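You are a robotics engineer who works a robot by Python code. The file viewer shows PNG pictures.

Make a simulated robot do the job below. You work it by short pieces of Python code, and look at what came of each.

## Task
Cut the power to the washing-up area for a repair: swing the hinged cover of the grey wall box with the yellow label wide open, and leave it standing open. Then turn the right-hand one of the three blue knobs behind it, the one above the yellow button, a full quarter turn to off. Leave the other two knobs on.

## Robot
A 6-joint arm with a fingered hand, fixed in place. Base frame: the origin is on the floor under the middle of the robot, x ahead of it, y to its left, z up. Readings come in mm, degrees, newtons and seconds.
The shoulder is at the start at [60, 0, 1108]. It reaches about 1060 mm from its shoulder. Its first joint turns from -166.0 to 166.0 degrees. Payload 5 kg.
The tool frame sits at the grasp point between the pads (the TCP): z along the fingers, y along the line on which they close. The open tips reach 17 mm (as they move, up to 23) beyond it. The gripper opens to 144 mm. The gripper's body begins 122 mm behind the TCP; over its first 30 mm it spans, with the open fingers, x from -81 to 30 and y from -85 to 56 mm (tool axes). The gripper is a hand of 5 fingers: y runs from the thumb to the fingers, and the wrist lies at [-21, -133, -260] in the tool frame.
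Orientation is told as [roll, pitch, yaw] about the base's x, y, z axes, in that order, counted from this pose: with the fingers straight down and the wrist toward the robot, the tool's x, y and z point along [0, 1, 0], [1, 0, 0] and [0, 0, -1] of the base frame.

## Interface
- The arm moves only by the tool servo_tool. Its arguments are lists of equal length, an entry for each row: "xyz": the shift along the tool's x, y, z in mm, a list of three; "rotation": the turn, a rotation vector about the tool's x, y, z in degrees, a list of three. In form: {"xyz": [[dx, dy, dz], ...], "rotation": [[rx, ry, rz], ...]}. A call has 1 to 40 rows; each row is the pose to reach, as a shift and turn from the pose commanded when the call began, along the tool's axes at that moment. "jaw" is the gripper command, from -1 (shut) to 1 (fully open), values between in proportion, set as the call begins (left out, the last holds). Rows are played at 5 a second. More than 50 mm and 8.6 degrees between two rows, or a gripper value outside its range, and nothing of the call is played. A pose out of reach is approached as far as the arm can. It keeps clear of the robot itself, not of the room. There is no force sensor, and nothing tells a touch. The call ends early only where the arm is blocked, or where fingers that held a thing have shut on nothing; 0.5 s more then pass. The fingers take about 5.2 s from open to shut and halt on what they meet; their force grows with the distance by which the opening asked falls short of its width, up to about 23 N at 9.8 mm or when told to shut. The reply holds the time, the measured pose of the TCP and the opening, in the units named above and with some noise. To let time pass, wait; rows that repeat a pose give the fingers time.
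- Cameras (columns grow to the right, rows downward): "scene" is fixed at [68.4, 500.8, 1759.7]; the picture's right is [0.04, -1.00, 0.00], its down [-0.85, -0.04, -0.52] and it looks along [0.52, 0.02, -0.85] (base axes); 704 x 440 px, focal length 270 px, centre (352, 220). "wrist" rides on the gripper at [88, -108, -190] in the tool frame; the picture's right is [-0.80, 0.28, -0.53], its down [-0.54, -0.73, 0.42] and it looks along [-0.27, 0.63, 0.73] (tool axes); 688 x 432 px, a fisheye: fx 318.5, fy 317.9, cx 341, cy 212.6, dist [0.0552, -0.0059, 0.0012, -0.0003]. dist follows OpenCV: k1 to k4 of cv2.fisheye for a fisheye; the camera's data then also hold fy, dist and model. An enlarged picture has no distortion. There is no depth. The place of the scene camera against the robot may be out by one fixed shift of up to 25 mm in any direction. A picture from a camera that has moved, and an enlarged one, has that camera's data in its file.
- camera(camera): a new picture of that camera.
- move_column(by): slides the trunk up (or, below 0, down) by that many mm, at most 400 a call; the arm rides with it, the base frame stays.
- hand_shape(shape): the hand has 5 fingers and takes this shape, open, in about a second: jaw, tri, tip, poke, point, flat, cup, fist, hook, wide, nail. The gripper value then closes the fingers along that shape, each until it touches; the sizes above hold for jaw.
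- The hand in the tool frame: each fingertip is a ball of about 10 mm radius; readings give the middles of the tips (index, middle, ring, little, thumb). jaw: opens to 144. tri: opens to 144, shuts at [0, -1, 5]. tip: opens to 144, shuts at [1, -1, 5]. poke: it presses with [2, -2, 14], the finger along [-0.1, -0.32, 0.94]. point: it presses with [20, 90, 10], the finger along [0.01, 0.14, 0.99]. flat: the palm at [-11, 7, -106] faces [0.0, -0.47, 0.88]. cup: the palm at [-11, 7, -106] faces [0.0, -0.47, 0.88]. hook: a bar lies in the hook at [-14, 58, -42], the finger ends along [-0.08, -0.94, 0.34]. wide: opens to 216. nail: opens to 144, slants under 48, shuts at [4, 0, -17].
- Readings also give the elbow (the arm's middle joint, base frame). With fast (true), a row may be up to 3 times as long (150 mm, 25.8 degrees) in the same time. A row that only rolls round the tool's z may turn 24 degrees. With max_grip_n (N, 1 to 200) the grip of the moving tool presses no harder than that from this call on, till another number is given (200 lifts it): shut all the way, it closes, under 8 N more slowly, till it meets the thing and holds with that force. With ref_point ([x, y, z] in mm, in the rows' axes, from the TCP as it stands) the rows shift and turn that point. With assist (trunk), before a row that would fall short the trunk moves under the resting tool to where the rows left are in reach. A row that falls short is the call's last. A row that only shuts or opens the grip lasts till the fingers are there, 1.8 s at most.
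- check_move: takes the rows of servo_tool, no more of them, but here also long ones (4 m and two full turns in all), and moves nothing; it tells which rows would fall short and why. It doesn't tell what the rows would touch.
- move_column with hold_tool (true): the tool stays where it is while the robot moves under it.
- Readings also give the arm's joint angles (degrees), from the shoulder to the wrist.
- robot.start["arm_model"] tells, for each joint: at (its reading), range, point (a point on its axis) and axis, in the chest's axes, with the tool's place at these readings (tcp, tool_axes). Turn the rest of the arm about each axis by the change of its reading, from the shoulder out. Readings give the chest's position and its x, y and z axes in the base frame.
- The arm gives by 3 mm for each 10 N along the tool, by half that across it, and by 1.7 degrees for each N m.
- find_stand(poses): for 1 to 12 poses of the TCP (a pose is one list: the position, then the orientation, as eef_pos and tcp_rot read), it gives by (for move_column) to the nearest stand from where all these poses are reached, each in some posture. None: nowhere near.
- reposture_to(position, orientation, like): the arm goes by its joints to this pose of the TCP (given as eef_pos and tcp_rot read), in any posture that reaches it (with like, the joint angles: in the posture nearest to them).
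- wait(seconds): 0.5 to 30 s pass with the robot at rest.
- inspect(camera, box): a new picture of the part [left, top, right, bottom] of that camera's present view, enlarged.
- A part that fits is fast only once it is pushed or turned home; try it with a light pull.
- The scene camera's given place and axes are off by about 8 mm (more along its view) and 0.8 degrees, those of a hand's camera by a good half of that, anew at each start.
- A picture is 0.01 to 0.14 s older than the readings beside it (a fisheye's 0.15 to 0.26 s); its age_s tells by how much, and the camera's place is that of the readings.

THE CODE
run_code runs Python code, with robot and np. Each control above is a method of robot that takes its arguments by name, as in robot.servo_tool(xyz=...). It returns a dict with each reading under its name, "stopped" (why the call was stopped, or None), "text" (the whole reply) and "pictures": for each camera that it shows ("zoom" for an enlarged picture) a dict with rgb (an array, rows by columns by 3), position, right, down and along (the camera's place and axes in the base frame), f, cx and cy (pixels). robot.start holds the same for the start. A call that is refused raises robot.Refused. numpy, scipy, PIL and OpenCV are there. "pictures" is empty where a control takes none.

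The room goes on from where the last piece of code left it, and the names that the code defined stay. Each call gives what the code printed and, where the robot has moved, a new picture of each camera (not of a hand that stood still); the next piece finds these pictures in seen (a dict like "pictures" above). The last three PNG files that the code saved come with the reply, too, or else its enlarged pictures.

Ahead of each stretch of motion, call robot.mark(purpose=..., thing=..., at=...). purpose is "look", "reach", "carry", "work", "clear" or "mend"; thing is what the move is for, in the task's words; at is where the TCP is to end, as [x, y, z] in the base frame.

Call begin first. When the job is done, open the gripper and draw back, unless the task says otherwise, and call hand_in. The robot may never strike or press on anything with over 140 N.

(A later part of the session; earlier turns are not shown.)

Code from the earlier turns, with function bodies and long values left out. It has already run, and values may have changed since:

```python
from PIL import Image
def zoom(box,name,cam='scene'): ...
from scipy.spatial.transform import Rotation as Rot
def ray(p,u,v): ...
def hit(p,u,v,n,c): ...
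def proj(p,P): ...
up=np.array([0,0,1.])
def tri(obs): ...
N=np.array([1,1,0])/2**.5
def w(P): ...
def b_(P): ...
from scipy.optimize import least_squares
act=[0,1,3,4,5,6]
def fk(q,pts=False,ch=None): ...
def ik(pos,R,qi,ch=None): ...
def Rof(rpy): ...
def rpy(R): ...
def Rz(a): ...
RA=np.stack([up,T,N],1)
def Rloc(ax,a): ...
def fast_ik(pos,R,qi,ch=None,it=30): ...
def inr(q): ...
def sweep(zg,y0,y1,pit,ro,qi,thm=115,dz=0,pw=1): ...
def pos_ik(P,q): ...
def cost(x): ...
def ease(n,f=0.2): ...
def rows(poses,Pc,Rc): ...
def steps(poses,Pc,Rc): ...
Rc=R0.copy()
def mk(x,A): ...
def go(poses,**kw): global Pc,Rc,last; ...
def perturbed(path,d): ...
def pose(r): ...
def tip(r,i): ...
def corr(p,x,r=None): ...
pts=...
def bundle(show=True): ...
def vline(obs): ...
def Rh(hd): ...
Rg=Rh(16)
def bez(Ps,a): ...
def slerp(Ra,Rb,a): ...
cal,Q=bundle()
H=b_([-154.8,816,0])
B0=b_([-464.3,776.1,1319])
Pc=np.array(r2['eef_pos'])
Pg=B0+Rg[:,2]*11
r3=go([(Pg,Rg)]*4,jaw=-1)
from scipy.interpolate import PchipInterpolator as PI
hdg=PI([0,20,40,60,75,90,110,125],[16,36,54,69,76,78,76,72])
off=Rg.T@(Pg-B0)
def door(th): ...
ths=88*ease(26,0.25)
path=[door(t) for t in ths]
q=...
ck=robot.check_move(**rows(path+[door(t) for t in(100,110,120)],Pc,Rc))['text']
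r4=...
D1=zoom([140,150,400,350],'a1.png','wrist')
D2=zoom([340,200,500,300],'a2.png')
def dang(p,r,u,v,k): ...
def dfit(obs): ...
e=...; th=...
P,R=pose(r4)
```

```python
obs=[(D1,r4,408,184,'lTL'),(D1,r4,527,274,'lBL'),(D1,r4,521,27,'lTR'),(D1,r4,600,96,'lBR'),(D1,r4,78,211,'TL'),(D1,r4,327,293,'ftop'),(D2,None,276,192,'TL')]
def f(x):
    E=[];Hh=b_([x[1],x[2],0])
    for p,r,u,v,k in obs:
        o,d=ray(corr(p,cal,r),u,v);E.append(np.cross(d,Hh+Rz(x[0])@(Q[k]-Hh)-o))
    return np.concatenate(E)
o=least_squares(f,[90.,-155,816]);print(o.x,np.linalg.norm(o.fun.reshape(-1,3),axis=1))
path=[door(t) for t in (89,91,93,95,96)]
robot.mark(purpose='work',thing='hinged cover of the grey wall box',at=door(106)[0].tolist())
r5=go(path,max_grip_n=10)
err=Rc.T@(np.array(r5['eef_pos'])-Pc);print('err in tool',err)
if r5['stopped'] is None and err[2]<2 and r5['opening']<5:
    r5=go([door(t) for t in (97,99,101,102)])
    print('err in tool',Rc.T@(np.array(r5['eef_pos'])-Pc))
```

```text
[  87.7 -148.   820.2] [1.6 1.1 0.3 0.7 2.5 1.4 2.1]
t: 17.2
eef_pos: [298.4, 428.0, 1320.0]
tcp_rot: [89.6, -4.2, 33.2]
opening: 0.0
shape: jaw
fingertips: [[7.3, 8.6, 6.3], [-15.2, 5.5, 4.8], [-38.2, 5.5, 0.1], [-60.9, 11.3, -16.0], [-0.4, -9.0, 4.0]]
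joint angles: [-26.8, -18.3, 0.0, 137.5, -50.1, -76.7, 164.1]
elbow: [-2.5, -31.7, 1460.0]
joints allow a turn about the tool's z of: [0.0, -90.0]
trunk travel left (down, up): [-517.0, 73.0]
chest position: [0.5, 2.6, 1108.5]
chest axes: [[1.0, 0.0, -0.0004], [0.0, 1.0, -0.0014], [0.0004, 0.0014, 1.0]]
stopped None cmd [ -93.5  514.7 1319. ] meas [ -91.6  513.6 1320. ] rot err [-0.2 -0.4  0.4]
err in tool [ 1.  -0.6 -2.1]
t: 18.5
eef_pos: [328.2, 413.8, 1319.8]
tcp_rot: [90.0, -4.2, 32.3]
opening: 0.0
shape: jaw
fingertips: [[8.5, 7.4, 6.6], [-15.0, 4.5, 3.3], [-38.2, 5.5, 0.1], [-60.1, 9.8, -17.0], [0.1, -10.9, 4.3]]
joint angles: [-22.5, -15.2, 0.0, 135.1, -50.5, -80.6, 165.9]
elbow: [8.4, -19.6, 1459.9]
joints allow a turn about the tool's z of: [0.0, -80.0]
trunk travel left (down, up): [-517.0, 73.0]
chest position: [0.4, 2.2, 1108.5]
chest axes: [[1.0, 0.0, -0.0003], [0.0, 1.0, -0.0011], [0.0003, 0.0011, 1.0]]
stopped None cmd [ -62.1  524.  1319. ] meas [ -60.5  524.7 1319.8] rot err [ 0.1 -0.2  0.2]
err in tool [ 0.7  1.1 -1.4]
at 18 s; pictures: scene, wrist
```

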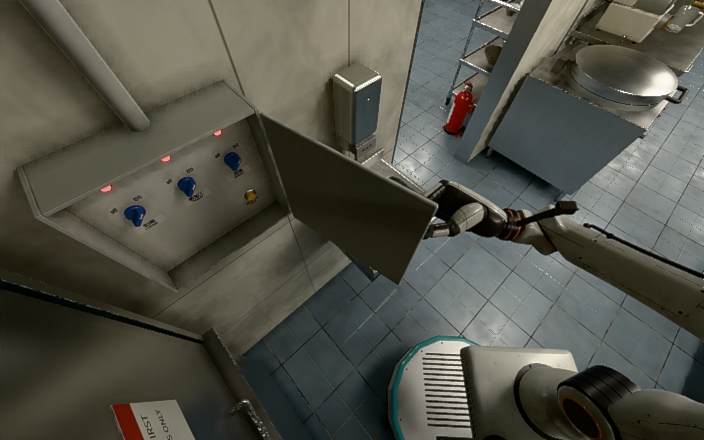

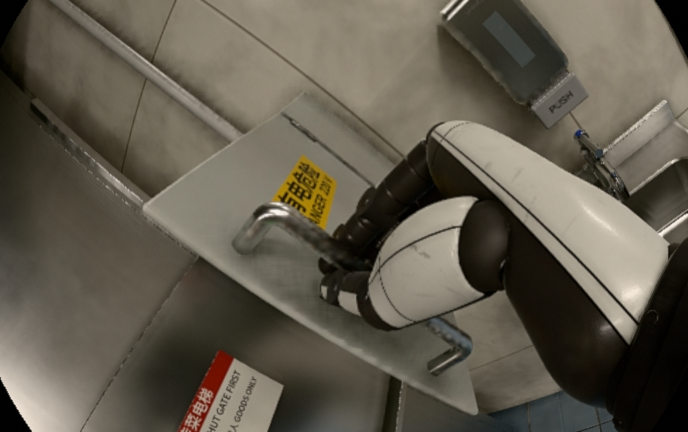

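```python
E1=zoom([130,140,400,350],'a1.png','wrist')
E2=zoom([130,160,322,280],'a2.png')
E3=zoom([180,125,298,199],'a3.png')
```

```text
at 18 s; pictures: a1.png, a2.png, a3.png
```

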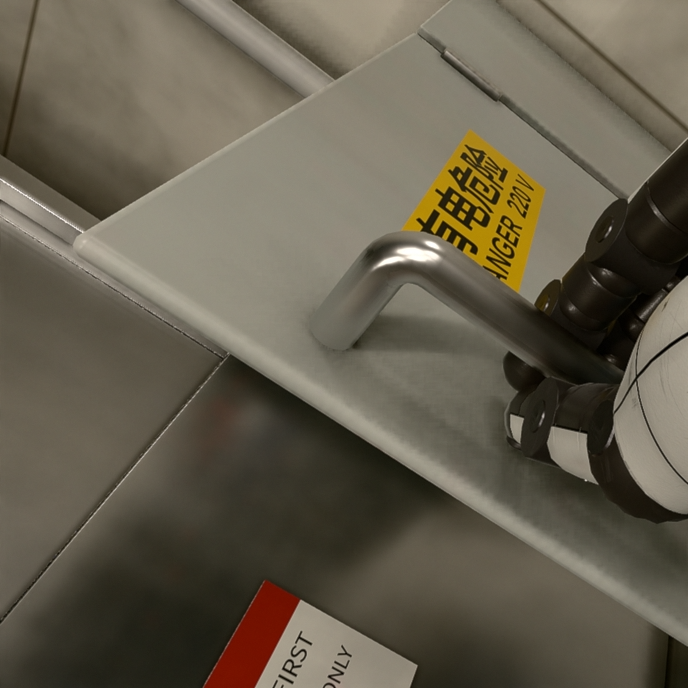

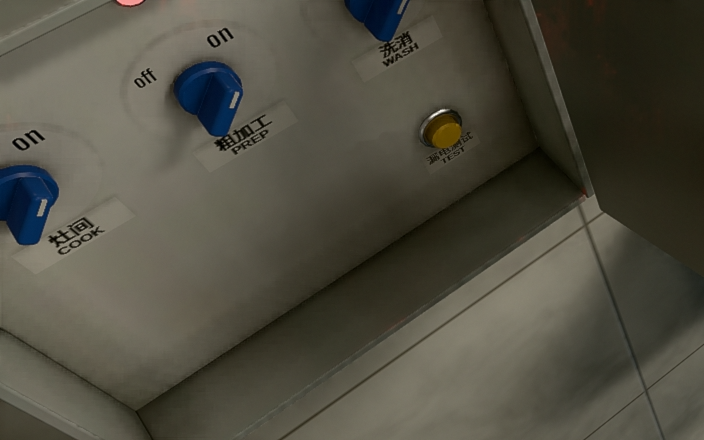

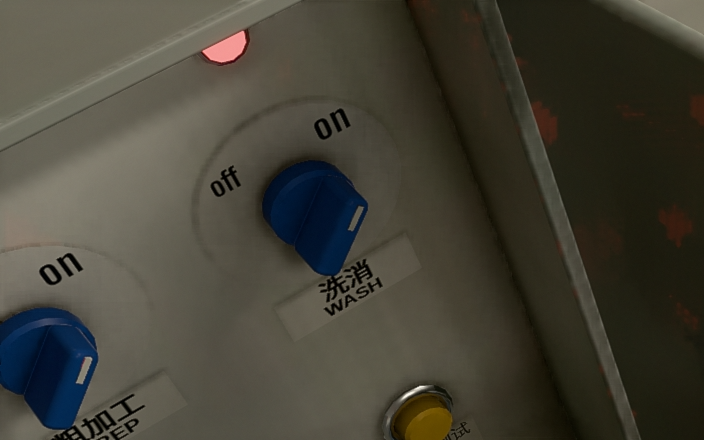

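```python
obs2=[(E1,r5,473,129,'lTR'),(E1,r5,547,188,'lBR'),(E1,r5,85,238,'TL'),(E1,r5,335,328,'ftop')]
def f(x):
    E=[];Hh=b_([x[1],x[2],0])
    for ob,a in((obs,x[0]),(obs2,x[3])):
      for p,r,u,v,k in ob:
        o,d=ray(corr(p,cal,r),u,v);E.append(np.cross(d,Hh+Rz(a)@(Q[k]-Hh)-o))
    return np.concatenate(E)
o=least_squares(f,[90.,-155,816,102]);print(o.x,np.linalg.norm(o.fun.reshape(-1,3),axis=1))
Hh=b_([o.x[1],o.x[2],0]);P,R=pose(r5);Bn=Hh+Rz(o.x[3])@(B0-Hh);print('bar',w(Bn),'in tool',R.T@(Bn-P))
e2=corr(E2,cal);e3=corr(E3,cal)
for nf in (828,832):
    Xf=hit(e2,583,192,N,nf);print('front inner corner',w(Xf))
    print('back corners',w(hit(e2,540,147,up,Xf[2])),w(hit(e2,136,411,up,Xf[2])))
npn=w(hit(e2,340,278,up,Xf[2]))[1];print(npn)
for nm,u,v in [('on',332,123),('off',226,182),('plateL',193,215),('plateT',315,97),('lamp',225,45),('label',348,285),('button',418,415)]: print(nm,w(hit(e3,u,v,N,npn)))
for d in (5,10,15): print('disc',d,w(hit(e3,308,204,N,npn-d)))
for d in (30,35,40,45): print('blade',d,w(hit(e3,362,203,N,npn-d)),w(hit(e3,327,272,N,npn-d)))
```

```text
[  87.7 -148.4  820.2  101.6] [1.6 1.2 0.4 0.6 2.4 1.4 2.4 0.2 1.  1.8 1.3]
bar [ -41.9  519.6 1319. ] in tool [ -0.7  -0.9 -19.3]
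front inner corner [-160.3  828.  1140.1]
back corners [-160.4  884.7 1140.1] [-478.6  885.2 1140.1]
front inner corner [-158.8  832.  1134.2]
back corners [-158.9  889.2 1134.2] [-480.1  889.7 1134.2]
889.2451193457248
on [-199.   889.2 1363.7]
off [-240.1  889.2 1362.8]
plateL [-255.   889.2 1357.3]
plateT [-200.4  889.2 1376.3]
lamp [-219.1  889.2 1409.3]
label [-220.   889.2 1295.4]
button [-219.4  889.2 1212.9]
disc 5 [-220.1  884.2 1342.4]
disc 10 [-221.1  879.2 1346.8]
disc 15 [-222.1  874.2 1351.2]
blade 30 [-208.5  859.2 1353.6] [-230.   859.2 1334.5]
blade 35 [-209.7  854.2 1358.1] [-230.9  854.2 1339.3]
blade 40 [-210.8  849.2 1362.7] [-231.8  849.2 1344. ]
blade 45 [-211.9  844.2 1367.2] [-232.7  844.2 1348.7]
at 18 s; pictures: none, as the robot has not moved
```

```python
H=Hh.copy();th0=101.6
P,R=pose(r5);off=Rc.T@(P-Bn);Pc=P.copy()
hdg2=PI([101.6,110,120,130],[float(hdg(102)),77.5,77,75]);rol=PI([101.6,130],[-4,-8])
def door2(th):
    R=Rz(float(hdg2(th)))@RA@Rloc('z',float(rol(th)));return H+Rz(th)@(B0-H)+R@off,R
q=np.array(r5['joint angles'])
for t in (101.6,108,114,120,126,130):
    q,e=fast_ik(*door2(t),q);print(t,w(door2(t)[0]),q[act])
robot.mark(purpose='work',thing='hinged cover of the grey wall box',at=door2(120)[0].tolist())
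th=th0
for k in range(3):
    r6=go([door2(th+d) for d in (1.2,3,4.8,6)]);th+=6
    err=Rc.T@(np.array(r6['eef_pos'])-Pc);print('TH',th,'err in tool',err)
    if r6['stopped'] or err[2]>2 or r6['opening']>3: break
```

```text
101.6 [ -60.3  524.7 1319.8] [-22.7 -15.1 134.9 -50.5 -80.  165.9]
108 [ -27.5  538.4 1319.8] [-18.5 -10.2 130.8 -50.4 -85.5 167.3]
114 [   1.7  554.6 1319.8] [-15.7  -5.4 126.5 -50.1 -89.  168.1]
120 [  29.1  573.8 1319.8] [-13.7  -0.8 121.8 -49.7 -91.1 168.4]
126 [  54.4  596.  1319.8] [-12.5   3.6 117.2 -49.3 -91.7 168.2]
130 [  70.   612.3 1319.9] [-12.1   6.3 114.2 -49.  -91.2 167.7]
t: 19.7
eef_pos: [360.2, 401.5, 1319.0]
tcp_rot: [90.1, -4.8, 32.6]
opening: 0.0
shape: jaw
fingertips: [[8.5, 7.4, 6.6], [-15.0, 4.5, 3.3], [-38.2, 5.5, 0.1], [-60.1, 9.8, -17.0], [0.1, -8.9, 4.2]]
joint angles: [-18.3, -10.4, 0.0, 131.1, -50.3, -86.0, 167.5]
elbow: [35.7, -5.3, 1463.4]
joints allow a turn about the tool's z of: [0.0, -80.0]
trunk travel left (down, up): [-517.0, 73.0]
chest position: [0.7, 2.5, 1108.5]
chest axes: [[1.0, 0.0001, -0.0005], [-0.0001, 1.0, -0.0013], [0.0005, 0.0013, 1.0]]
stopped None cmd [ -29.5  537.4 1319.8] meas [ -29.2  538.6 1319. ] rot err [0.1 0.1 0.1]
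TH 107.6 err in tool [-0.9  1.2 -0.1]
t: 20.9
eef_pos: [378.8, 394.6, 1319.7]
tcp_rot: [89.7, -5.4, 32.7]
opening: 0.0
shape: jaw
fingertips: [[9.4, 4.1, 4.5], [-15.0, 4.5, 3.3], [-38.2, 5.5, 0.1], [-61.5, 7.3, -17.4], [2.0, -21.3, 7.0]]
joint angles: [-16.2, -6.9, 0.0, 128.1, -50.3, -88.6, 167.9]
elbow: [56.6, -0.6, 1465.5]
joints allow a turn about the tool's z of: [0.0, -70.0]
trunk travel left (down, up): [-517.0, 73.0]
chest position: [-2.8, 1.8, 1107.9]
chest axes: [[1.0, 0.0005, 0.0018], [-0.0005, 1.0, -0.0016], [-0.0018, 0.0016, 1.0]]
stopped None cmd [  -0.2  553.4 1319.8] meas [ -11.2  546.9 1319.7] rot err [-0.4  0.1  0.3]
TH 113.6 err in tool [ 0.7 -8.7  9.3]
at 21 s; pictures: scene, wrist
```

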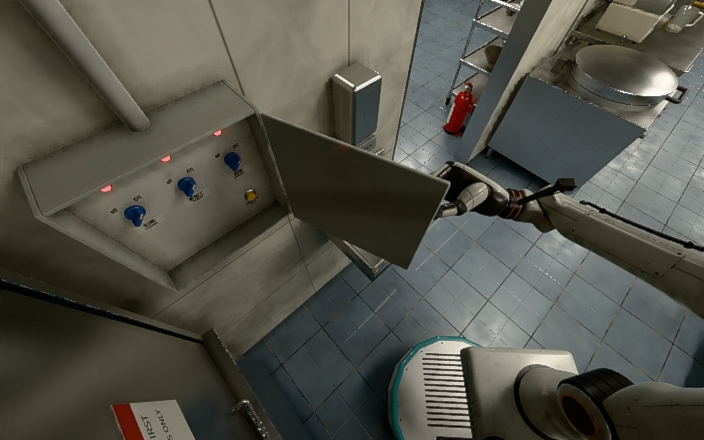

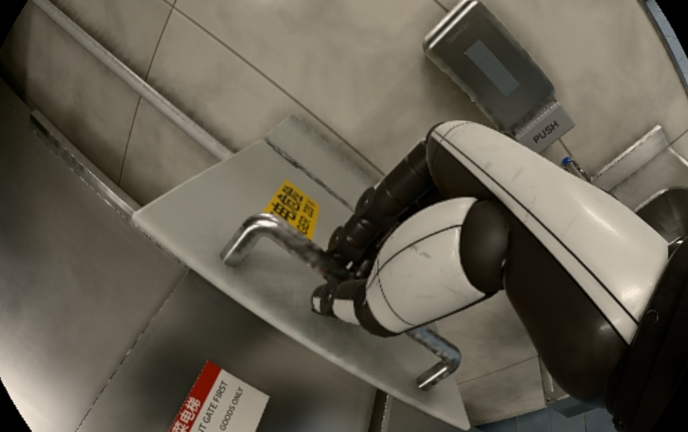

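```python
F1=zoom([120,140,400,360],'a1.png','wrist')
F2=zoom([420,140,644,280],'a2.png')
S6=seen['scene']
```

```text
at 21 s; pictures: a1.png, a2.png
```

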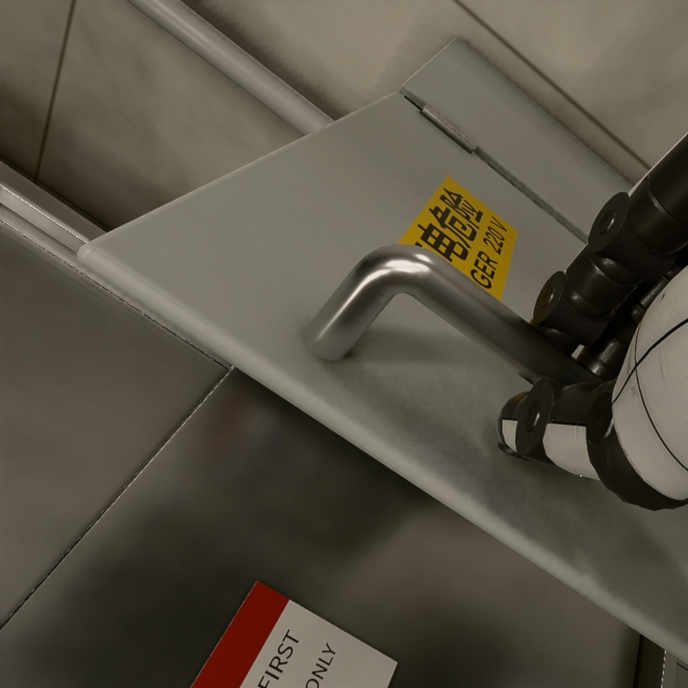

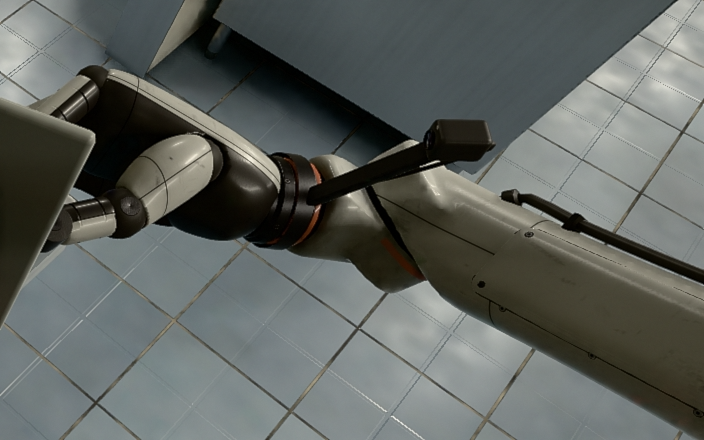

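```python
thd,e=dfit([(F1,r6,449,176,'lTR'),(F1,r6,519,230,'lBR'),(F1,r6,88,252,'TL'),(F1,r6,328,341,'ftop'),(F2,None,95,135,'TL')]);print(thd,e)
P,R=pose(r6);Bn=H+Rz(thd)@(B0-H);print('bar',w(Bn),'in tool',R.T@(Bn-P))
def spheres(op):
    d=(op-10)/2
    S=[]
    def seg(a,b,r,n=3):
        for k in np.linspace(0,1,n):S.append(list(np.array(a)*(1-k)+np.array(b)*k)+[r])
    for x,zt,yp,zp in[(8,6,50,-38),(-16,6,62,-45),(-39,0,58,-48),(-60,-17,45,-60)]:
        seg([x,15+d,zt],[x,yp+d*.55,zp],11);seg([x,yp+d*.55,zp],[x+4,48,-100],13)
    seg([0,-15-d,4],[3,-50-.6*d,-68],13,4);seg([3,-45-.4*d,-88],[3,-33,-125],26,2)
    for x in(-55,-25,5): seg([x,35,-105],[x*.5-10,-48,-158],26,4)
    seg([-21,-66,-172],[-21,-100,-216],36,2)
    S.append([93,-116,-200,22]);seg([10,-75,-185],[85,-108,-195],9)
    S.append([-21,-133,-260,52])
    return np.array(S,float)
def world_sph(q,op,ch=None):
    p,R,J=fk(q,True,ch);S=spheres(op);C=p+S[:,:3]@R.T
    F=np.array([J[5]+(J[4]-J[5])*k for k in(.2,.45,.7,1,1.4)])
    return w(np.r_[C,F]),np.r_[S[:,3],[45,48,50,52,65]]
def sdbox(X,lo,hi):
    d=np.maximum(np.array(lo)-X,X-np.array(hi));return np.linalg.norm(np.maximum(d,0),axis=1)+np.minimum(d.max(1),0)
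def clear(C,r):
    Hw=w(H);X=(C-Hw)@Rz(110)+Hw
    dd=sdbox(X,[-490,819,1122],[-150,829,1462])-r
    dh=sdbox(X,[-464.3,776,1190],[-464.3,819,1392])-9.5-r
    db=np.minimum.reduce([sdbox(C,[-159,829,1122],[-150,940,1462]),sdbox(C,[-490,829,1452],[-150,940,1462]),sdbox(C,[-490,829,1122],[-481,940,1462]),sdbox(C,[-490,887,1122],[-150,940,1462]),sdbox(C,[-337,857,1324],[-302,940,1359])])-r
    return dd,dh,db
K=b_([-219.6,864,1341.5])
def Rk(ro,tau,sig):
    # ro: CCW roll from handshake; tau: body toward +y; sig: body toward -x
    return RA@Rloc('z',-ro)@Rloc('x',tau)@Rloc('y',sig)
print(w(-Rk(0,10,0)[:,2]*100),w(-Rk(0,0,10)[:,2]*100))
gp=np.array([2,0,5.])
def kpose(ro,tau,sig,back=0):
    R=Rk(ro,tau,sig);return K-R@gp-N*back,R
def turn_plan(A,j5,sigf,ch=None,q=None):
    q=np.array([-65,25,0,85,25,-40,-80.]) if q is None else q.copy();tau=14;out=[]
    for a in A:
        q[4]=j5(a)
        def f(x):
            qq=q.copy();qq[[0,1,3,5,6]]=x[:5];p,R=fk(qq,ch=ch);P,Rt=kpose(135+a,x[5],sigf(a))
            return np.r_[p-P,300*Rot.from_matrix(R@Rt.T).as_rotvec()]
        o=least_squares(f,np.r_[q[[0,1,3,5,6]],tau]);q[[0,1,3,5,6]]=o.x[:5];tau=o.x[5];out.append((a,tau,float(sigf(a)),q.copy()))
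    return out
sigf=PI([0,45,90,100],[0,1,10,11])
q=np.array([-65,25,0,85,25,-40,-80.])
for a in range(0,101,10):
    if a==70:q=np.array([-65,35,0,65,-20,15,-80.])
    q,e=fast_ik(*kpose(135+a,13.5,sigf(a)),q,it=100);C,rr=world_sph(q,10);dd,dh,db=clear(C,rr)
    print(a,q[act],round(e,1),'door',dd.min().round(),dd.argmin(),'box',db.min().round(),db.argmin())
```

```text
108.84402006501702 [1.1 1.1 1.4 2.4 1.9]
bar [  -4.6  535.5 1319. ] in tool [ 0.2 -9.7 -8.8]
[ 17.4 -98.5   0. ] [ -0.  -98.5 -17.4]
0 [-65.3  22.5  88.4  16.4 -43.4 -41.2] 0.0 door 30.0 48 box 8.0 0
10 [-64.9  21.7  87.7  10.2 -37.9 -48. ] 0.0 door 25.0 48 box 8.0 6
20 [-64.6  21.1  86.8   4.  -31.8 -54.6] 0.0 door 23.0 48 box 7.0 6
30 [-64.6  20.6  85.5  -2.4 -25.4 -61. ] 0.0 door 22.0 48 box 7.0 6
40 [-64.8  20.4  83.9  -8.8 -18.5 -67.2] 0.0 door 24.0 48 box 7.0 6
50 [-65.3  20.4  81.8 -16.  -11.1 -72.6] 0.0 door 26.0 26 box 7.0 6
60 [-66.1  20.8  78.6 -47.4  -1.8 -53.9] 0.0 door 23.0 44 box 7.0 6
70 [-67.4  21.9  74.4 -20.3   9.3 -94. ] 0.0 door 20.0 44 box 6.0 6
80 [-69.   23.8  69.5 -30.9  20.  -96.4] 0.0 door 21.0 44 box 5.0 6
90 [ -70.8   26.    65.2  -39.4   29.4 -100.9] 0.0 door 26.0 44 box 5.0 6
100 [ -72.5   28.1   61.8  -47.2   37.  -106. ] 0.0 door 31.0 44 box 4.0 6
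at 21 s; pictures: none, as the robot has not moved
```

```python
from scipy.interpolate import CubicSpline
Rrel=Rc.copy()
Prel0=Bn-Rrel@np.array([0,-2,-9.])
Prel1=Bn-Rrel@np.array([-3,2,32.])
qs,_=fast_ik(Prel1,Rrel,r6['joint angles'])
Ppre,Rpre=kpose(135,13.5,0,back=85)
qe,_=fast_ik(Ppre,Rpre,[-65,10,0,100,16,-50,-41]);print(qs,qe)
M=40;U=np.linspace(0,1,M);kn=np.linspace(0,1,7)
def traj(x,U=U):
    Kq=qs+np.outer(kn,qe-qs);Kq[1:-1][:,act]+=x.reshape(5,6);return CubicSpline(kn,Kq)(U)
def cost(x):
    Qs=traj(x);E=[];Ps=[];Rs=[]
    for u,q in zip(U,Qs):
        C,rr=world_sph(q,44);dd,dh,db=clear(C,rr);m=min(50,5+u*450)
        E.append(np.maximum(0,m-dd)*2);E.append(np.maximum(0,m-dh)*2);E.append(np.maximum(0,40-db))
        E.append([10*max(0,q[3]-142),5*max(0,q[5]+30),10*max(0,q[6]-169.5)]);p,R=fk(q);Ps.append(p);Rs.append(R)
    Ps=np.array(Ps);dR=np.array([np.degrees(Rot.from_matrix(Rs[i+1]@Rs[i].T).as_rotvec()) for i in range(M-1)])
    E+= [np.diff(Ps,axis=0).ravel(),dR.ravel()*5,np.diff(Qs,axis=0).ravel()*1.5,np.diff(Ps,2,axis=0).ravel()*2]
    return np.concatenate(E)
x0=np.zeros((5,6));x0[:,1]=[-18,-32,-36,-30,-14];x0[:,2]=[10,16,18,18,10]
ot=least_squares(cost,x0.ravel(),max_nfev=25);print(ot.cost)
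for q in traj(ot.x)[::2]:
    p,R,J=fk(q,True);C,rr=world_sph(q,44);print(w(p),rpy(R),q[act],[d.min().round().item() for d in clear(C,rr)])
Qs=traj(ot.x);print('rot total',sum(np.degrees(Rot.from_matrix(fk(Qs[i+1])[1]@fk(Qs[i])[1].T).magnitude()) for i in range(M-1)))
```

```text
[-10.2  -7.4   0.  128.1 -50.9 -94.9 171.9] [-68.8  10.3   0.  104.8  22.4 -48.9 -43.7]
16717.08902532865
[  26.1  526.3 1321.8] [90.  -5.7 32.4] [-10.2  -7.4 128.1 -50.9 -94.9 171.9] [33.0, 12.0, 311.0]
[  50.9  509.7 1351.1] [ 87.  -13.3  27.2] [ -5.7 -12.8 129.4 -49.5 -94.6 167.6] [57.0, 32.0, 341.0]
[  59.4  493.3 1382.3] [ 83.8 -20.5  23.3] [ -3.1 -19.  130.3 -49.1 -92.6 163.6] [69.0, 44.0, 361.0]
[  54.4  478.7 1413.2] [ 80.5 -27.6  20.6] [ -2.4 -25.4 131.  -49.3 -89.1 159.4] [70.0, 53.0, 372.0]
[  39.1  466.3 1442.5] [ 77.2 -34.8  19. ] [ -3.5 -31.6 131.6 -49.8 -84.3 154.3] [62.0, 63.0, 376.0]
[  17.3  456.3 1468.8] [ 74.1 -42.1  18.2] [ -6.5 -37.  131.9 -50.3 -78.2 147.6] [52.0, 75.0, 376.0]
[  -7.6  449.8 1490.4] [ 70.9 -49.3  18.2] [-11.5 -41.3 132.2 -50.6 -71.1 138.8] [48.0, 93.0, 374.0]
[ -33.3  449.2 1504.4] [ 67.1 -56.2  19.3] [-18.4 -43.9 132.4 -50.1 -63.1 127.1] [49.0, 100.0, 367.0]
[ -59.2  455.6 1509.3] [ 61.2 -62.4  22.5] [-26.8 -44.7 132.6 -48.7 -54.7 112.8] [48.0, 99.0, 355.0]
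[ -85.1  467.8 1506.6] [ 51.1 -67.4  29.7] [-35.6 -44.  132.4 -45.8 -46.8  96.4] [50.0, 95.0, 338.0]
[-109.9  484.3 1499.8] [ 35.2 -71.2  42.6] [-43.6 -41.9 131.6 -41.1 -40.3  78.8] [51.0, 93.0, 318.0]
[-131.8  504.4 1492. ] [ 13.7 -73.   60.7] [-50.3 -38.7 130.2 -34.4 -35.8  60.8] [54.0, 92.0, 295.0]
[-151.8  528.  1482.2] [ -8.8 -72.4  80. ] [-55.6 -34.6 128.2 -26.7 -33.   43.1] [58.0, 91.0, 271.0]
[-170.3  554.3 1469.6] [-27.  -69.6  94.8] [-59.7 -29.9 126.1 -18.5 -32.   26.6] [50.0, 86.0, 245.0]
[-186.8  582.7 1454. ] [-39.8 -65.9 104.3] [-62.8 -24.7 123.7 -10.7 -32.3  12. ] [49.0, 85.0, 217.0]
[-200.3  613.5 1436.4] [-49.1 -61.8 110.2] [-65.  -19.1 121.2  -3.4 -33.9  -0.9] [53.0, 74.0, 187.0]
[-209.8  646.8 1417.4] [-56.6 -57.8 113.7] [-66.6 -13.1 118.4   3.3 -36.4 -12.2] [61.0, 67.0, 155.0]
[-215.4  682.3 1397.3] [-63.  -53.8 115.6] [-67.6  -6.8 115.2   9.5 -39.6 -22.3] [59.0, 67.0, 122.0]
[-217.8  719.  1376.3] [-68.7 -49.7 116.4] [-68.2  -0.1 111.5  15.2 -43.3 -31.4] [53.0, 60.0, 92.0]
[-218.6  755.9 1354.7] [-74.2 -45.6 116.4] [-68.6   6.8 107.2  20.2 -47.  -39.8] [47.0, 57.0, 69.0]
rot total 144.42431653705378
at 21 s; pictures: none, as the robot has not moved
```

```python
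Rrel1=Rz(-5)@Rrel
Prel1=Bn-Rrel1@np.array([-8,1,32.])
path=[(Pc+(Prel0-Pc)*.6,Rrel),(Prel0,Rrel)]
for a,b in [(.1,[0,-1.5,-8]),(.2,[0,-1,-7]),(.35,[0,-.5,-3]),(.6,[-2,0,8]),(.85,[-5,.5,22]),(1,[-8,1,32])]:
    R=slerp(Rrel,Rrel1,a);path.append((Bn-R@np.array(b,float),R))
ck=robot.check_move(**rows(path,Pc,Rc))['text'];print(ck,steps(path,Pc,Rc))
if ck.startswith('every'):
    robot.mark(purpose='clear',thing='handle of the hinged cover',at=Prel1.tolist())
    r7=go(path,jaw=-0.52,max_grip_n=200)
```

```text
every row is in reach
fingertips at the last pose, as now bent (base frame): [[389.0, 357.0, 1336.0], [391.0, 358.0, 1313.0], [397.0, 356.0, 1290.0], [408.0, 343.0, 1267.0], [367.0, 347.0, 1327.0]] (np.float64(14.33492992887808), np.float64(1.2500000000000044))
t: 23.5
eef_pos: [388.2, 350.6, 1326.9]
tcp_rot: [90.0, -5.6, 27.4]
opening: 34.4
shape: jaw
fingertips: [[7.8, 27.4, 6.7], [-15.7, 26.8, 5.4], [-38.3, 28.2, 0.5], [-60.4, 30.9, -17.6], [0.3, -29.0, 4.5]]
joint angles: [-10.1, -12.6, 0.0, 132.2, -50.8, -89.2, 169.8]
elbow: [22.6, -6.7, 1461.6]
joints allow a turn about the tool's z of: [0.0, -70.0]
trunk travel left (down, up): [-517.0, 73.0]
chest position: [1.0, 0.1, 1108.2]
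chest axes: [[1.0, 0.0, -0.0002], [0.0, 1.0, -0.0008], [0.0002, 0.0008, 1.0]]
stopped None cmd [  25.3  524.1 1326.9] meas [  26.6  522.4 1326.9] rot err [-0.   0.1 -0. ]
at 24 s; pictures: scene, wrist
```

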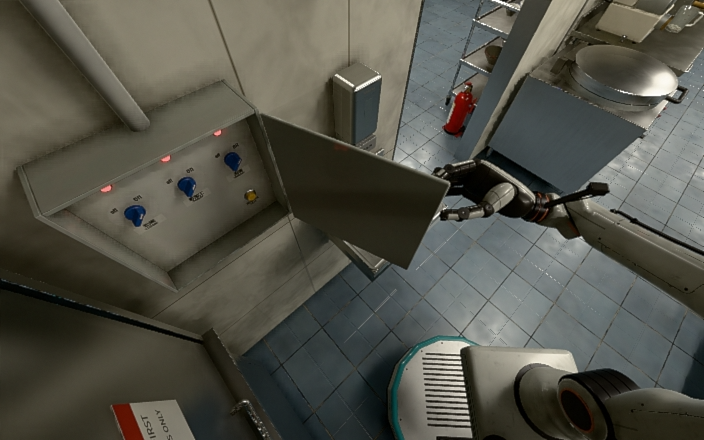

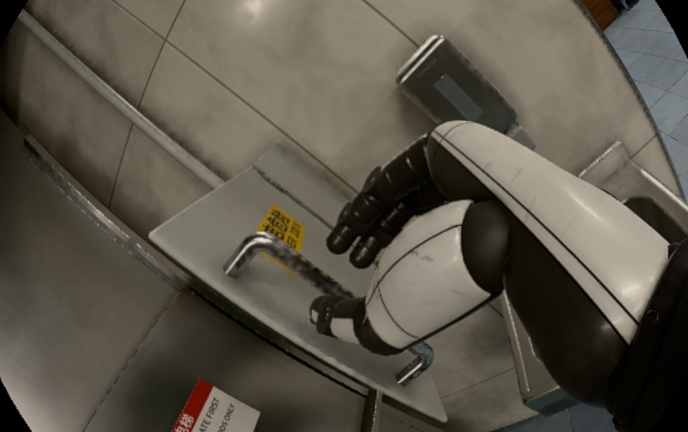

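```python
Pc=np.array(r7['eef_pos'])
qs,_=fast_ik(Pc,Rc,r7['joint angles'])
cost0=cost
ot=least_squares(lambda x:np.r_[cost0(x),5*np.maximum(0,-40-traj(x)[:,1])],ot.x,max_nfev=15)
Uf=np.linspace(0,1,300);Qf=traj(ot.x,Uf);F=[fk(q) for q in Qf]
ds=[np.hypot(np.linalg.norm(F[i+1][0]-F[i][0])/40,np.degrees(Rot.from_matrix(F[i+1][1]@F[i][1].T).magnitude())/8) for i in range(299)]
L=np.r_[0,np.cumsum(ds)];Qp=traj(ot.x,np.interp(ease(28,.18)*L[-1],L,Uf))
path=[]
for q in Qp:
    p,R=fk(q);path.append((p,Rot.from_matrix(R).as_matrix()));C,rr=world_sph(q,35);print(w(p),q[act],[d.min().round().item() for d in clear(C,rr)])
path[-1]=(Ppre,Rpre)
ck=robot.check_move(**rows(path+[kpose(135,13.5,0)],Pc,Rc))['text'];print(ck,steps(path,Pc,Rc))
if ck.startswith('every'):
    robot.mark(purpose='reach',thing='right-hand blue knob',at=Ppre.tolist())
    r8=go(path)
```

```text
[  29.3  521.  1329.9] [ -9.8 -12.9 132.1 -50.7 -89.1 169.5] [35.0, 11.0, 322.0]
[  35.4  517.4 1337.5] [ -8.7 -13.9 132.  -50.5 -89.3 168.9] [41.0, 17.0, 329.0]
[  43.7  511.3 1350. ] [ -7.1 -15.7 132.  -50.3 -89.5 168.1] [49.0, 25.0, 339.0]
[  51.6  502.6 1368.1] [ -5.3 -18.4 131.8 -50.1 -89.4 166.8] [58.0, 34.0, 351.0]
[  55.5  491.4 1392.2] [ -3.7 -22.  131.5 -49.9 -88.8 165. ] [65.0, 44.0, 363.0]
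[  51.8  480.2 1418.1] [ -3.1 -26.  131.  -50.  -87.4 162.5] [66.0, 50.0, 371.0]
[  41.1  470.5 1443. ] [ -3.6 -29.8 130.5 -50.1 -85.1 159.4] [62.0, 58.0, 374.0]
[  25.1  462.7 1466. ] [ -5.4 -33.3 130.  -50.3 -82.  155.2] [54.0, 67.0, 374.0]
[   5.5  457.  1486.5] [ -8.4 -36.3 129.5 -50.5 -77.9 149.7] [47.0, 81.0, 371.0]
[ -16.8  454.3 1503.6] [-12.8 -38.7 129.2 -50.7 -72.7 142.3] [47.0, 93.0, 366.0]
[ -41.1  456.8 1514.6] [-19.  -40.2 129.  -50.6 -66.1 132.2] [46.0, 104.0, 357.0]
[ -66.1  465.8 1517. ] [-26.4 -40.5 128.9 -49.9 -58.4 119.4] [48.0, 104.0, 342.0]
[ -90.2  478.8 1512.6] [-34.  -39.9 128.9 -48.3 -51.  105.2] [47.0, 100.0, 324.0]
[-112.7  493.3 1505.2] [-41.1 -38.5 128.6 -45.2 -44.4  90.2] [47.0, 99.0, 306.0]
[-133.   509.1 1498. ] [-47.4 -36.6 127.8 -40.3 -39.   74.1] [50.0, 98.0, 289.0]
[-150.9  526.5 1490.7] [-52.8 -34.  126.7 -33.7 -34.9  57.5] [55.0, 97.0, 271.0]
[-167.2  546.  1481.4] [-57.3 -30.8 125.2 -26.2 -32.2  41.1] [51.0, 93.0, 252.0]
[-181.9  567.5 1469.4] [-60.7 -27.1 123.6 -18.7 -31.   26.1] [48.0, 90.0, 231.0]
[-194.8  591.  1454.8] [-63.2 -23.  121.8 -11.6 -31.3  12.9] [49.0, 86.0, 208.0]
[-205.1  616.5 1438.9] [-65.  -18.4 119.9  -5.2 -32.6   1.5] [54.0, 75.0, 183.0]
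[-212.4  643.6 1422.3] [-66.3 -13.6 117.8   0.7 -34.7  -8.5] [60.0, 68.0, 158.0]
[-216.7  671.7 1405.6] [-67.1  -8.7 115.6   6.  -37.4 -17.3] [59.0, 68.0, 132.0]
[-218.7  700.1 1388.9] [-67.7  -3.7 113.1  10.9 -40.4 -25.2] [53.0, 64.0, 107.0]
[-219.   726.4 1373.2] [-68.1   1.1 110.5  15.2 -43.3 -31.9] [51.0, 57.0, 88.0]
[-218.9  746.7 1360.8] [-68.4   4.9 108.2  18.3 -45.7 -37. ] [50.0, 56.0, 76.0]
[-218.8  761.4 1351.8] [-68.6   7.8 106.5  20.5 -47.4 -40.6] [48.0, 57.0, 67.0]
[-218.9  770.4 1346.1] [-68.7   9.6 105.3  21.9 -48.5 -42.8] [44.0, 59.0, 60.0]
[-219.   774.1 1343.7] [-68.8  10.3 104.8  22.4 -48.9 -43.7] [43.0, 60.0, 57.0]
would fall short: row 10, 11, 12, 13, 14, 15, 16, 17, 18, 19 (row 10: the arm would meet the robot's body; short by 28.0 mm and 6.0 degrees; another posture of the arm reaches the last pose; with assist the robot looks for a place from which the rows are in reach)
fingertips at the last pose, as now bent (base frame): [[445.0, 788.0, 1356.0], [456.0, 777.0, 1372.0], [463.0, 763.0, 1390.0], [459.0, 744.0, 1411.0], [466.0, 747.0, 1323.0]] (np.float64(33.022039798968), np.float64(6.706214175935288))
at 24 s; pictures: scene, wrist
```

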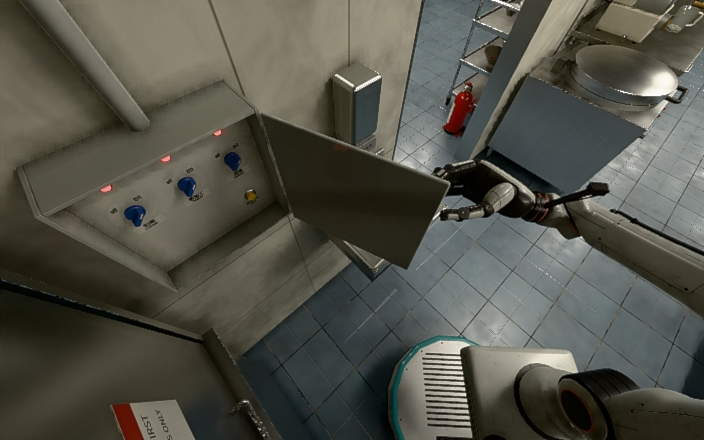

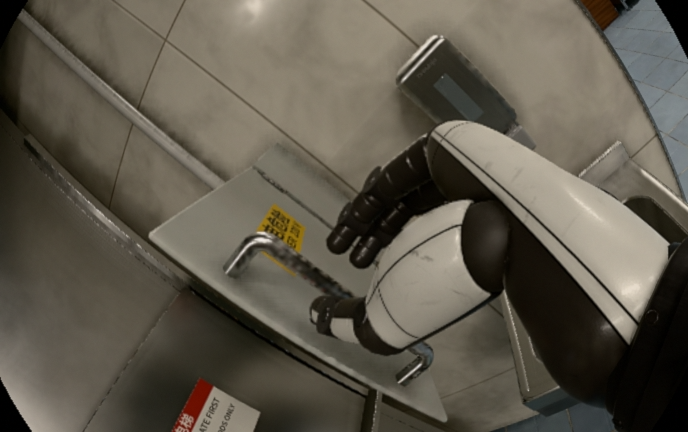

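```python
ot=least_squares(lambda x:np.r_[cost0(x),10*np.maximum(0,-30-traj(x)[:,1])],ot.x,max_nfev=25)
Uf=np.linspace(0,1,300);Qf=traj(ot.x,Uf);F=[fk(q) for q in Qf]
ds=[np.hypot(np.linalg.norm(F[i+1][0]-F[i][0])/40,np.degrees(Rot.from_matrix(F[i+1][1]@F[i][1].T).magnitude())/8) for i in range(299)]
L=np.r_[0,np.cumsum(ds)];Qp=traj(ot.x,np.interp(ease(28,.18)*L[-1],L,Uf))
path=[];mc=[]
for q in Qp:
    p,R=fk(q);path.append((p,Rot.from_matrix(R).as_matrix()));C,rr=world_sph(q,35);c=[d.min().round().item() for d in clear(C,rr)];mc.append(c[0]);print(w(p),q[act],c)
path[-1]=(Ppre,Rpre)
ck=robot.check_move(**rows(path+[kpose(135,13.5,0)],Pc,Rc))['text'];print(ck,steps(path,Pc,Rc))
if ck.startswith('every') and min(mc)>30:
    robot.mark(purpose='reach',thing='right-hand blue knob',at=Ppre.tolist())
    r8=go(path)
```

```text
[  29.2  521.3 1330.5] [ -9.8 -12.8 131.9 -50.8 -89.1 169.6] [34.0, 11.0, 322.0]
[  35.1  518.8 1339.3] [ -8.8 -13.7 131.4 -50.9 -89.3 169.3] [40.0, 17.0, 327.0]
[  43.5  515.3 1353.2] [ -7.5 -15.1 130.5 -51.1 -89.3 168.7] [49.0, 25.0, 335.0]
[  52.8  511.9 1372.5] [ -6.  -16.9 129.2 -51.4 -88.8 167.3] [58.0, 34.0, 344.0]
[  60.6  510.6 1397.3] [ -5.1 -18.9 127.4 -51.8 -87.1 164.7] [65.0, 45.0, 351.0]
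[  63.6  513.1 1423.7] [ -5.3 -20.7 125.2 -52.1 -84.  160.6] [67.0, 47.0, 352.0]
[  61.4  519.  1449.6] [ -6.7 -22.1 123.  -52.2 -79.9 155.4] [65.0, 52.0, 347.0]
[  54.4  527.3 1474.6] [ -9.1 -23.2 121.  -52.3 -75.  149.1] [59.0, 59.0, 338.0]
[  42.9  536.9 1498. ] [-12.5 -24.1 119.1 -52.  -69.4 141.7] [54.0, 71.0, 326.0]
[  27.2  547.1 1519.2] [-16.8 -24.8 117.4 -51.6 -63.1 133.1] [52.0, 84.0, 314.0]
[   7.   556.7 1537. ] [-21.9 -25.4 116.1 -50.8 -56.4 123.1] [53.0, 99.0, 301.0]
[ -17.   564.9 1550.5] [-27.7 -26.  115.1 -49.3 -49.5 111.8] [53.0, 109.0, 288.0]
[ -43.8  571.6 1558.9] [-33.9 -26.4 114.5 -46.8 -42.9  98.7] [52.0, 114.0, 276.0]
[ -71.9  576.9 1562.1] [-40.2 -26.4 114.1 -42.4 -37.2  84. ] [51.0, 114.0, 264.0]
[-100.   581.8 1560.4] [-46.3 -26.  114.1 -35.9 -33.2  67.7] [51.0, 114.0, 253.0]
[-127.   587.8 1553.4] [-51.8 -25.  114.1 -27.7 -30.7  50.5] [55.0, 112.0, 241.0]
[-151.6  596.4 1541.1] [-56.7 -23.4 114.2 -19.  -29.6  33.5] [53.0, 111.0, 228.0]
[-172.7  608.5 1524.1] [-60.6 -21.1 114.1 -10.7 -29.7  18.2] [48.0, 104.0, 211.0]
[-189.4  624.6 1503.5] [-63.5 -18.1 113.7  -3.9 -30.6   5.4] [48.0, 93.0, 190.0]
[-201.9  643.9 1481. ] [-65.4 -14.6 113.1   1.8 -32.3  -5.2] [53.0, 84.0, 165.0]
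[-210.7  665.5 1457.4] [-66.8 -10.7 112.2   6.6 -34.6 -14.1] [59.0, 75.0, 140.0]
[-216.1  688.5 1433.3] [-67.6  -6.5 111.1  10.6 -37.2 -21.6] [57.0, 68.0, 116.0]
[-218.9  712.1 1409. ] [-68.1  -2.1 109.7  14.1 -40.2 -28.2] [53.0, 62.0, 93.0]
[-219.8  734.2 1386.3] [-68.4   2.1 108.2  17.1 -43.1 -33.8] [51.0, 58.0, 77.0]
[-219.7  751.3 1368.4] [-68.6   5.5 106.9  19.4 -45.5 -38. ] [49.0, 57.0, 68.0]
[-219.4  763.5 1355.3] [-68.7   8.  105.8  21.  -47.3 -41.1] [47.0, 58.0, 66.0]
[-219.1  771.1 1347.1] [-68.8   9.7 105.1  22.  -48.4 -43. ] [44.0, 59.0, 60.0]
[-219.   774.1 1343.7] [-68.8  10.3 104.8  22.4 -48.9 -43.7] [43.0, 60.0, 57.0]
every row is in reach
fingertips at the last pose, as now bent (base frame): [[445.0, 788.0, 1356.0], [456.0, 777.0, 1372.0], [463.0, 763.0, 1390.0], [459.0, 744.0, 1411.0], [466.0, 747.0, 1323.0]] (np.float64(34.024690180795176), np.float64(6.690591910896148))
t: 29.5
eef_pos: [391.4, 703.1, 1343.0]
tcp_rot: [-77.0, -43.7, 116.3]
opening: 34.4
shape: jaw
fingertips: [[7.8, 27.4, 6.7], [-15.7, 26.8, 5.4], [-38.3, 28.2, 0.5], [-60.4, 30.9, -17.6], [0.3, -29.0, 4.5]]
joint angles: [-68.9, 10.0, 0.0, 105.2, 22.8, -49.4, -43.6]
elbow: [95.8, 93.2, 1451.0]
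joints allow a turn about the tool's z of: [190.0, -30.0]
trunk travel left (down, up): [-517.0, 73.0]
chest position: [0.6, 2.2, 1107.9]
chest axes: [[1.0, 0.0, -0.0001], [0.0, 1.0, -0.0019], [0.0001, 0.0019, 1.0]]
stopped None cmd [-219.   774.1 1343.7] meas [-220.4  773.9 1343. ] rot err [ 0.3  0.  -0. ]
at 30 s; pictures: scene, wrist
```

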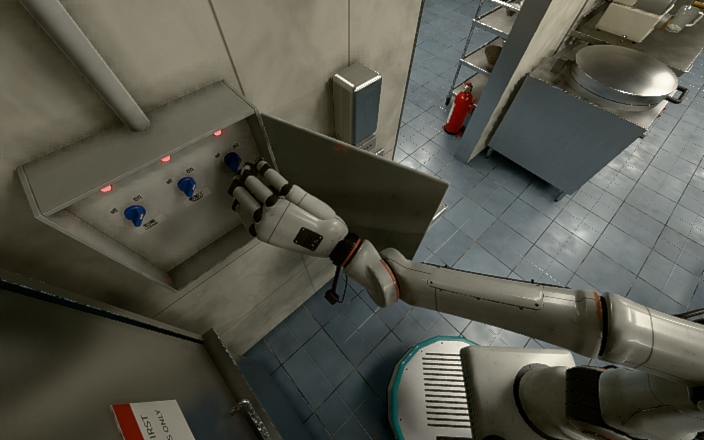

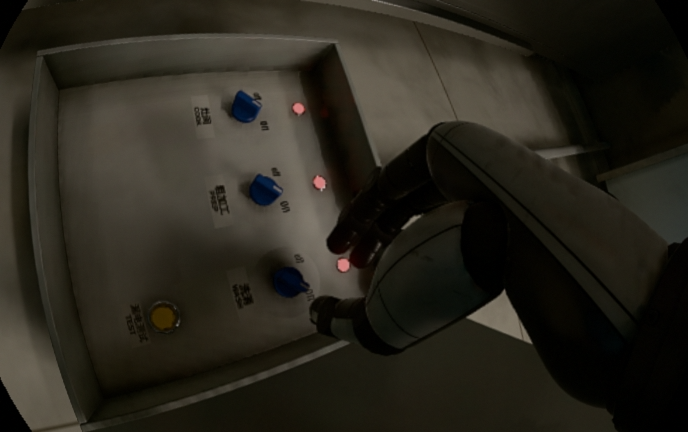

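```python
W8=seen['wrist']
def zoomb(box,name,cam='scene',g=.55):
    p=zoom(box,name,cam);Image.fromarray((255*(p['rgb']/255.)**g).astype('uint8')).save(name);return p
G1=zoomb([235,228,350,338],'a1.png','wrist')
G2=zoomb([140,80,380,350],'a2.png','wrist')
im=Image.fromarray((255*(E3['rgb']/255.)**.55).astype('uint8')).crop((190,90,430,330)).resize((720,720),Image.BICUBIC);im.save('a3.png')
```

```text
at 30 s; pictures: a1.png, a2.png, a3.png
```

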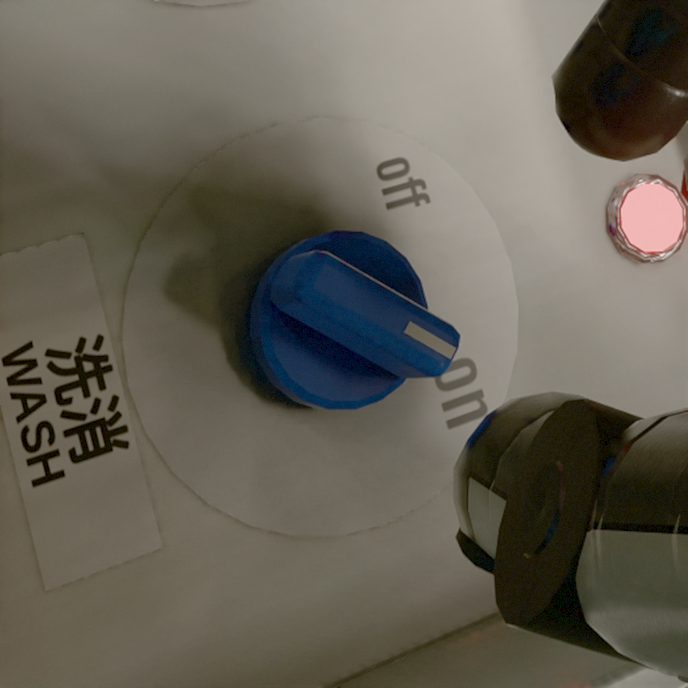

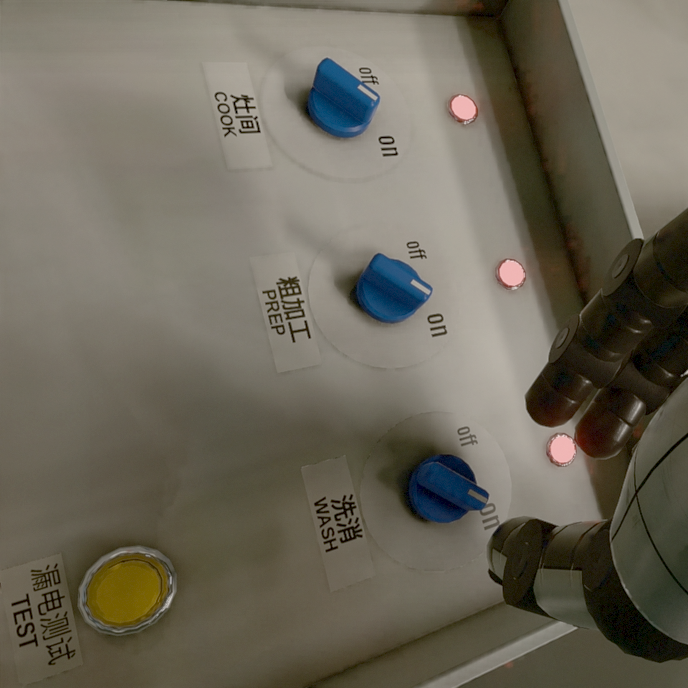

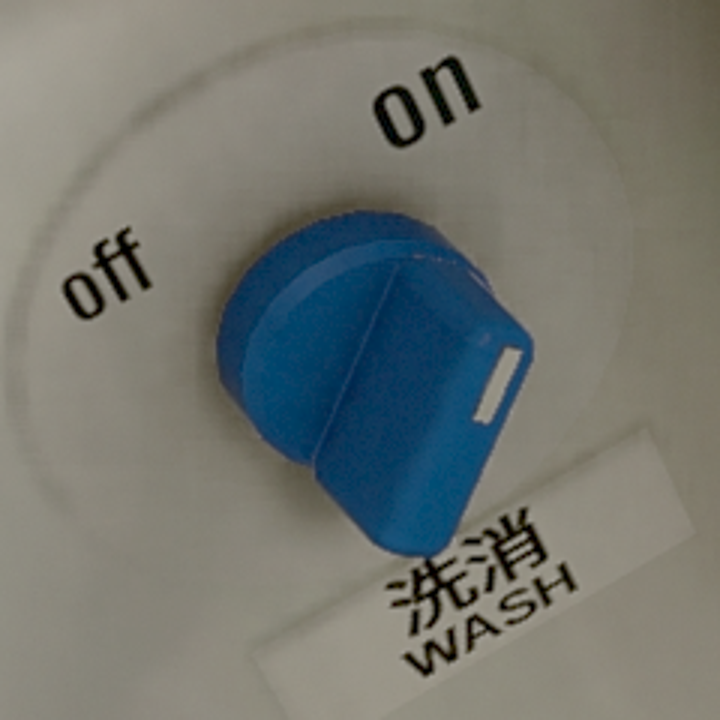

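```python
def c3(u,v): return (E3,None,190+u/3,90+v/3)
pts.update(mk_out=[c3(513,348),(G1,r8,453,352)],mk_in=[c3(483,422),(G1,r8,407,326)],offt=[c3(107,275),(G1,r8,402,183)],ont=[c3(427,102),(G1,r8,462,394)],
 labTL=[c3(254,657),(G1,r8,82,234)],labTR=[c3(647,428),(G1,r8,163,547)],labBR=[c3(696,531),(G1,r8,46,591)],
 mk_mid=[(E3,None,83,370),(G2,r8,420,287)],on_mid=[(E3,None,61,268),(G2,r8,436,325)],mk_left=[(E2,None,42,207),(G2,r8,368,92)],on_left=[(E2,None,28,139),(G2,r8,388,146)])
cal,Q=bundle()
g1=corr(G1,cal,r8);e3=corr(E3,cal)
def circ(p,uv,n):
    X=np.array([w(hit(p,u,v,N,n)) for u,v in uv])[:,[0,2]]
    o=least_squares(lambda c:np.linalg.norm(X-c[:2],axis=1)-c[2],np.r_[X.mean(0),15]);return o.x
npl=w(Q['offt'])[1]
print('plate',circ(g1,[(122,340),(322,116),(519,310),(330,536),(180,178),(185,478),(460,175)],npl))
for d in (6,8,10,12):
    print(d,'discW',circ(g1,[(345,230),(427,300),(345,409),(260,320),(400,255),(290,388)],npl-d),'discS',circ(e3,[c3(*k)[2:] for k in[(243,375),(275,290),(370,240),(440,253),(275,445)]],npl-d))
nt=(w(Q['mk_out'])[1]+w(Q['mk_in'])[1])/2
m=w(hit(g1,453,352,N,nt)-hit(g1,407,326,N,nt));print('pointer deg from up',np.degrees(np.arctan2(m[0],m[2])))
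print('blade edges',w(hit(g1,375,280,N,nt+3)),w(hit(g1,335,342,N,npl-9)),'ends',w(hit(g1,457,354,N,nt)),w(hit(g1,303,268,N,nt+2)))
```

```text
cost 20.02196043839179 cal [0.31, 8.85, 2.44, -0.17, -0.48, 0.16, -2.23, -2.5, -1.36, 0.57, 0.58, -0.06]
TL [-488.8  817.6 1459.5] [1.7, 0.9, 0.7]
TR [-151.3  820.3 1459.3] [0.1, 0.9, 0.5]
lTL [-400.3  818.  1391. ] [0.5, 0.4, 0.1, 0.7, 0.4]
lBL [-400.3  818.  1331. ] [0.1, 0.2, 0.1]
lTR [-239.9  819.2 1390.7] [0.7, 0.6, 0.5]
lBR [-240.2  819.3 1331. ] [0.4, 0.4, 0.9]
ftop [-464.8  816.7 1391.4] [0.7, 1.3, 0.8]
fbot [-464.8  816.7 1189.8] [0.6, 0.7]
hinge [-155.3  816.8 1411.3] [0.5, 0.3, 0.1]
drain [154.6 771.3 799.2] [0.3, 0.2]
tapblue [ 155.3  898.9 1063.8] [0.8, 0.4]
splash [350.5 937.6 973. ] [0.8, 0.4]
push [ 155.8  848.5 1157.9] [0.2, 0.0, 0.1]
mk_out [-209.2  862.8 1348.6] [0.0, 0.0]
mk_in [-216.   862.4 1341.6] [0.1, 0.1]
offt [-240.5  893.1 1358.9] [0.1, 0.1]
ont [-198.5  893.1 1359.2] [0.3, 0.2]
labTL [-247.8  893.2 1298.3] [0.1, 0.0]
labTR [-191.1  893.7 1298.6] [0.1, 0.1]
labBR [-190.9  894.3 1278.3] [0.0, 0.0]
mk_mid [-314.   862.8 1345.3] [0.2, 0.1]
on_mid [-300.3  893.3 1359. ] [0.4, 0.2]
mk_left [-415.2  861.5 1345.9] [0.8, 0.5]
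on_left [-401.7  892.4 1359.7] [0.6, 0.4]
[1.1, 1.1, 1.3, 4.1, 1.3, 2.3, 2.7, 1.0, 1.4, 2.8, 1.6, 4.0]
plate [-219.8 1338.    38.4]
6 discW [-219.3 1339.1   16.1] discS [-219.7 1336.8   15.3]
8 discW [-219.3 1338.4   16. ] discS [-220.1 1338.6   15.2]
10 discW [-219.4 1337.8   15.9] discS [-220.5 1340.4   15.2]
12 discW [-219.5 1337.2   15.8] discS [-220.8 1342.2   15.1]
pointer deg from up 44.8649292706136
blade edges [-225.1  865.6 1339.3] [-216.   884.1 1335. ] ends [-208.6  862.6 1349.2] [-230.8  864.6 1327.2]
at 30 s; pictures: none, as the robot has not moved
```

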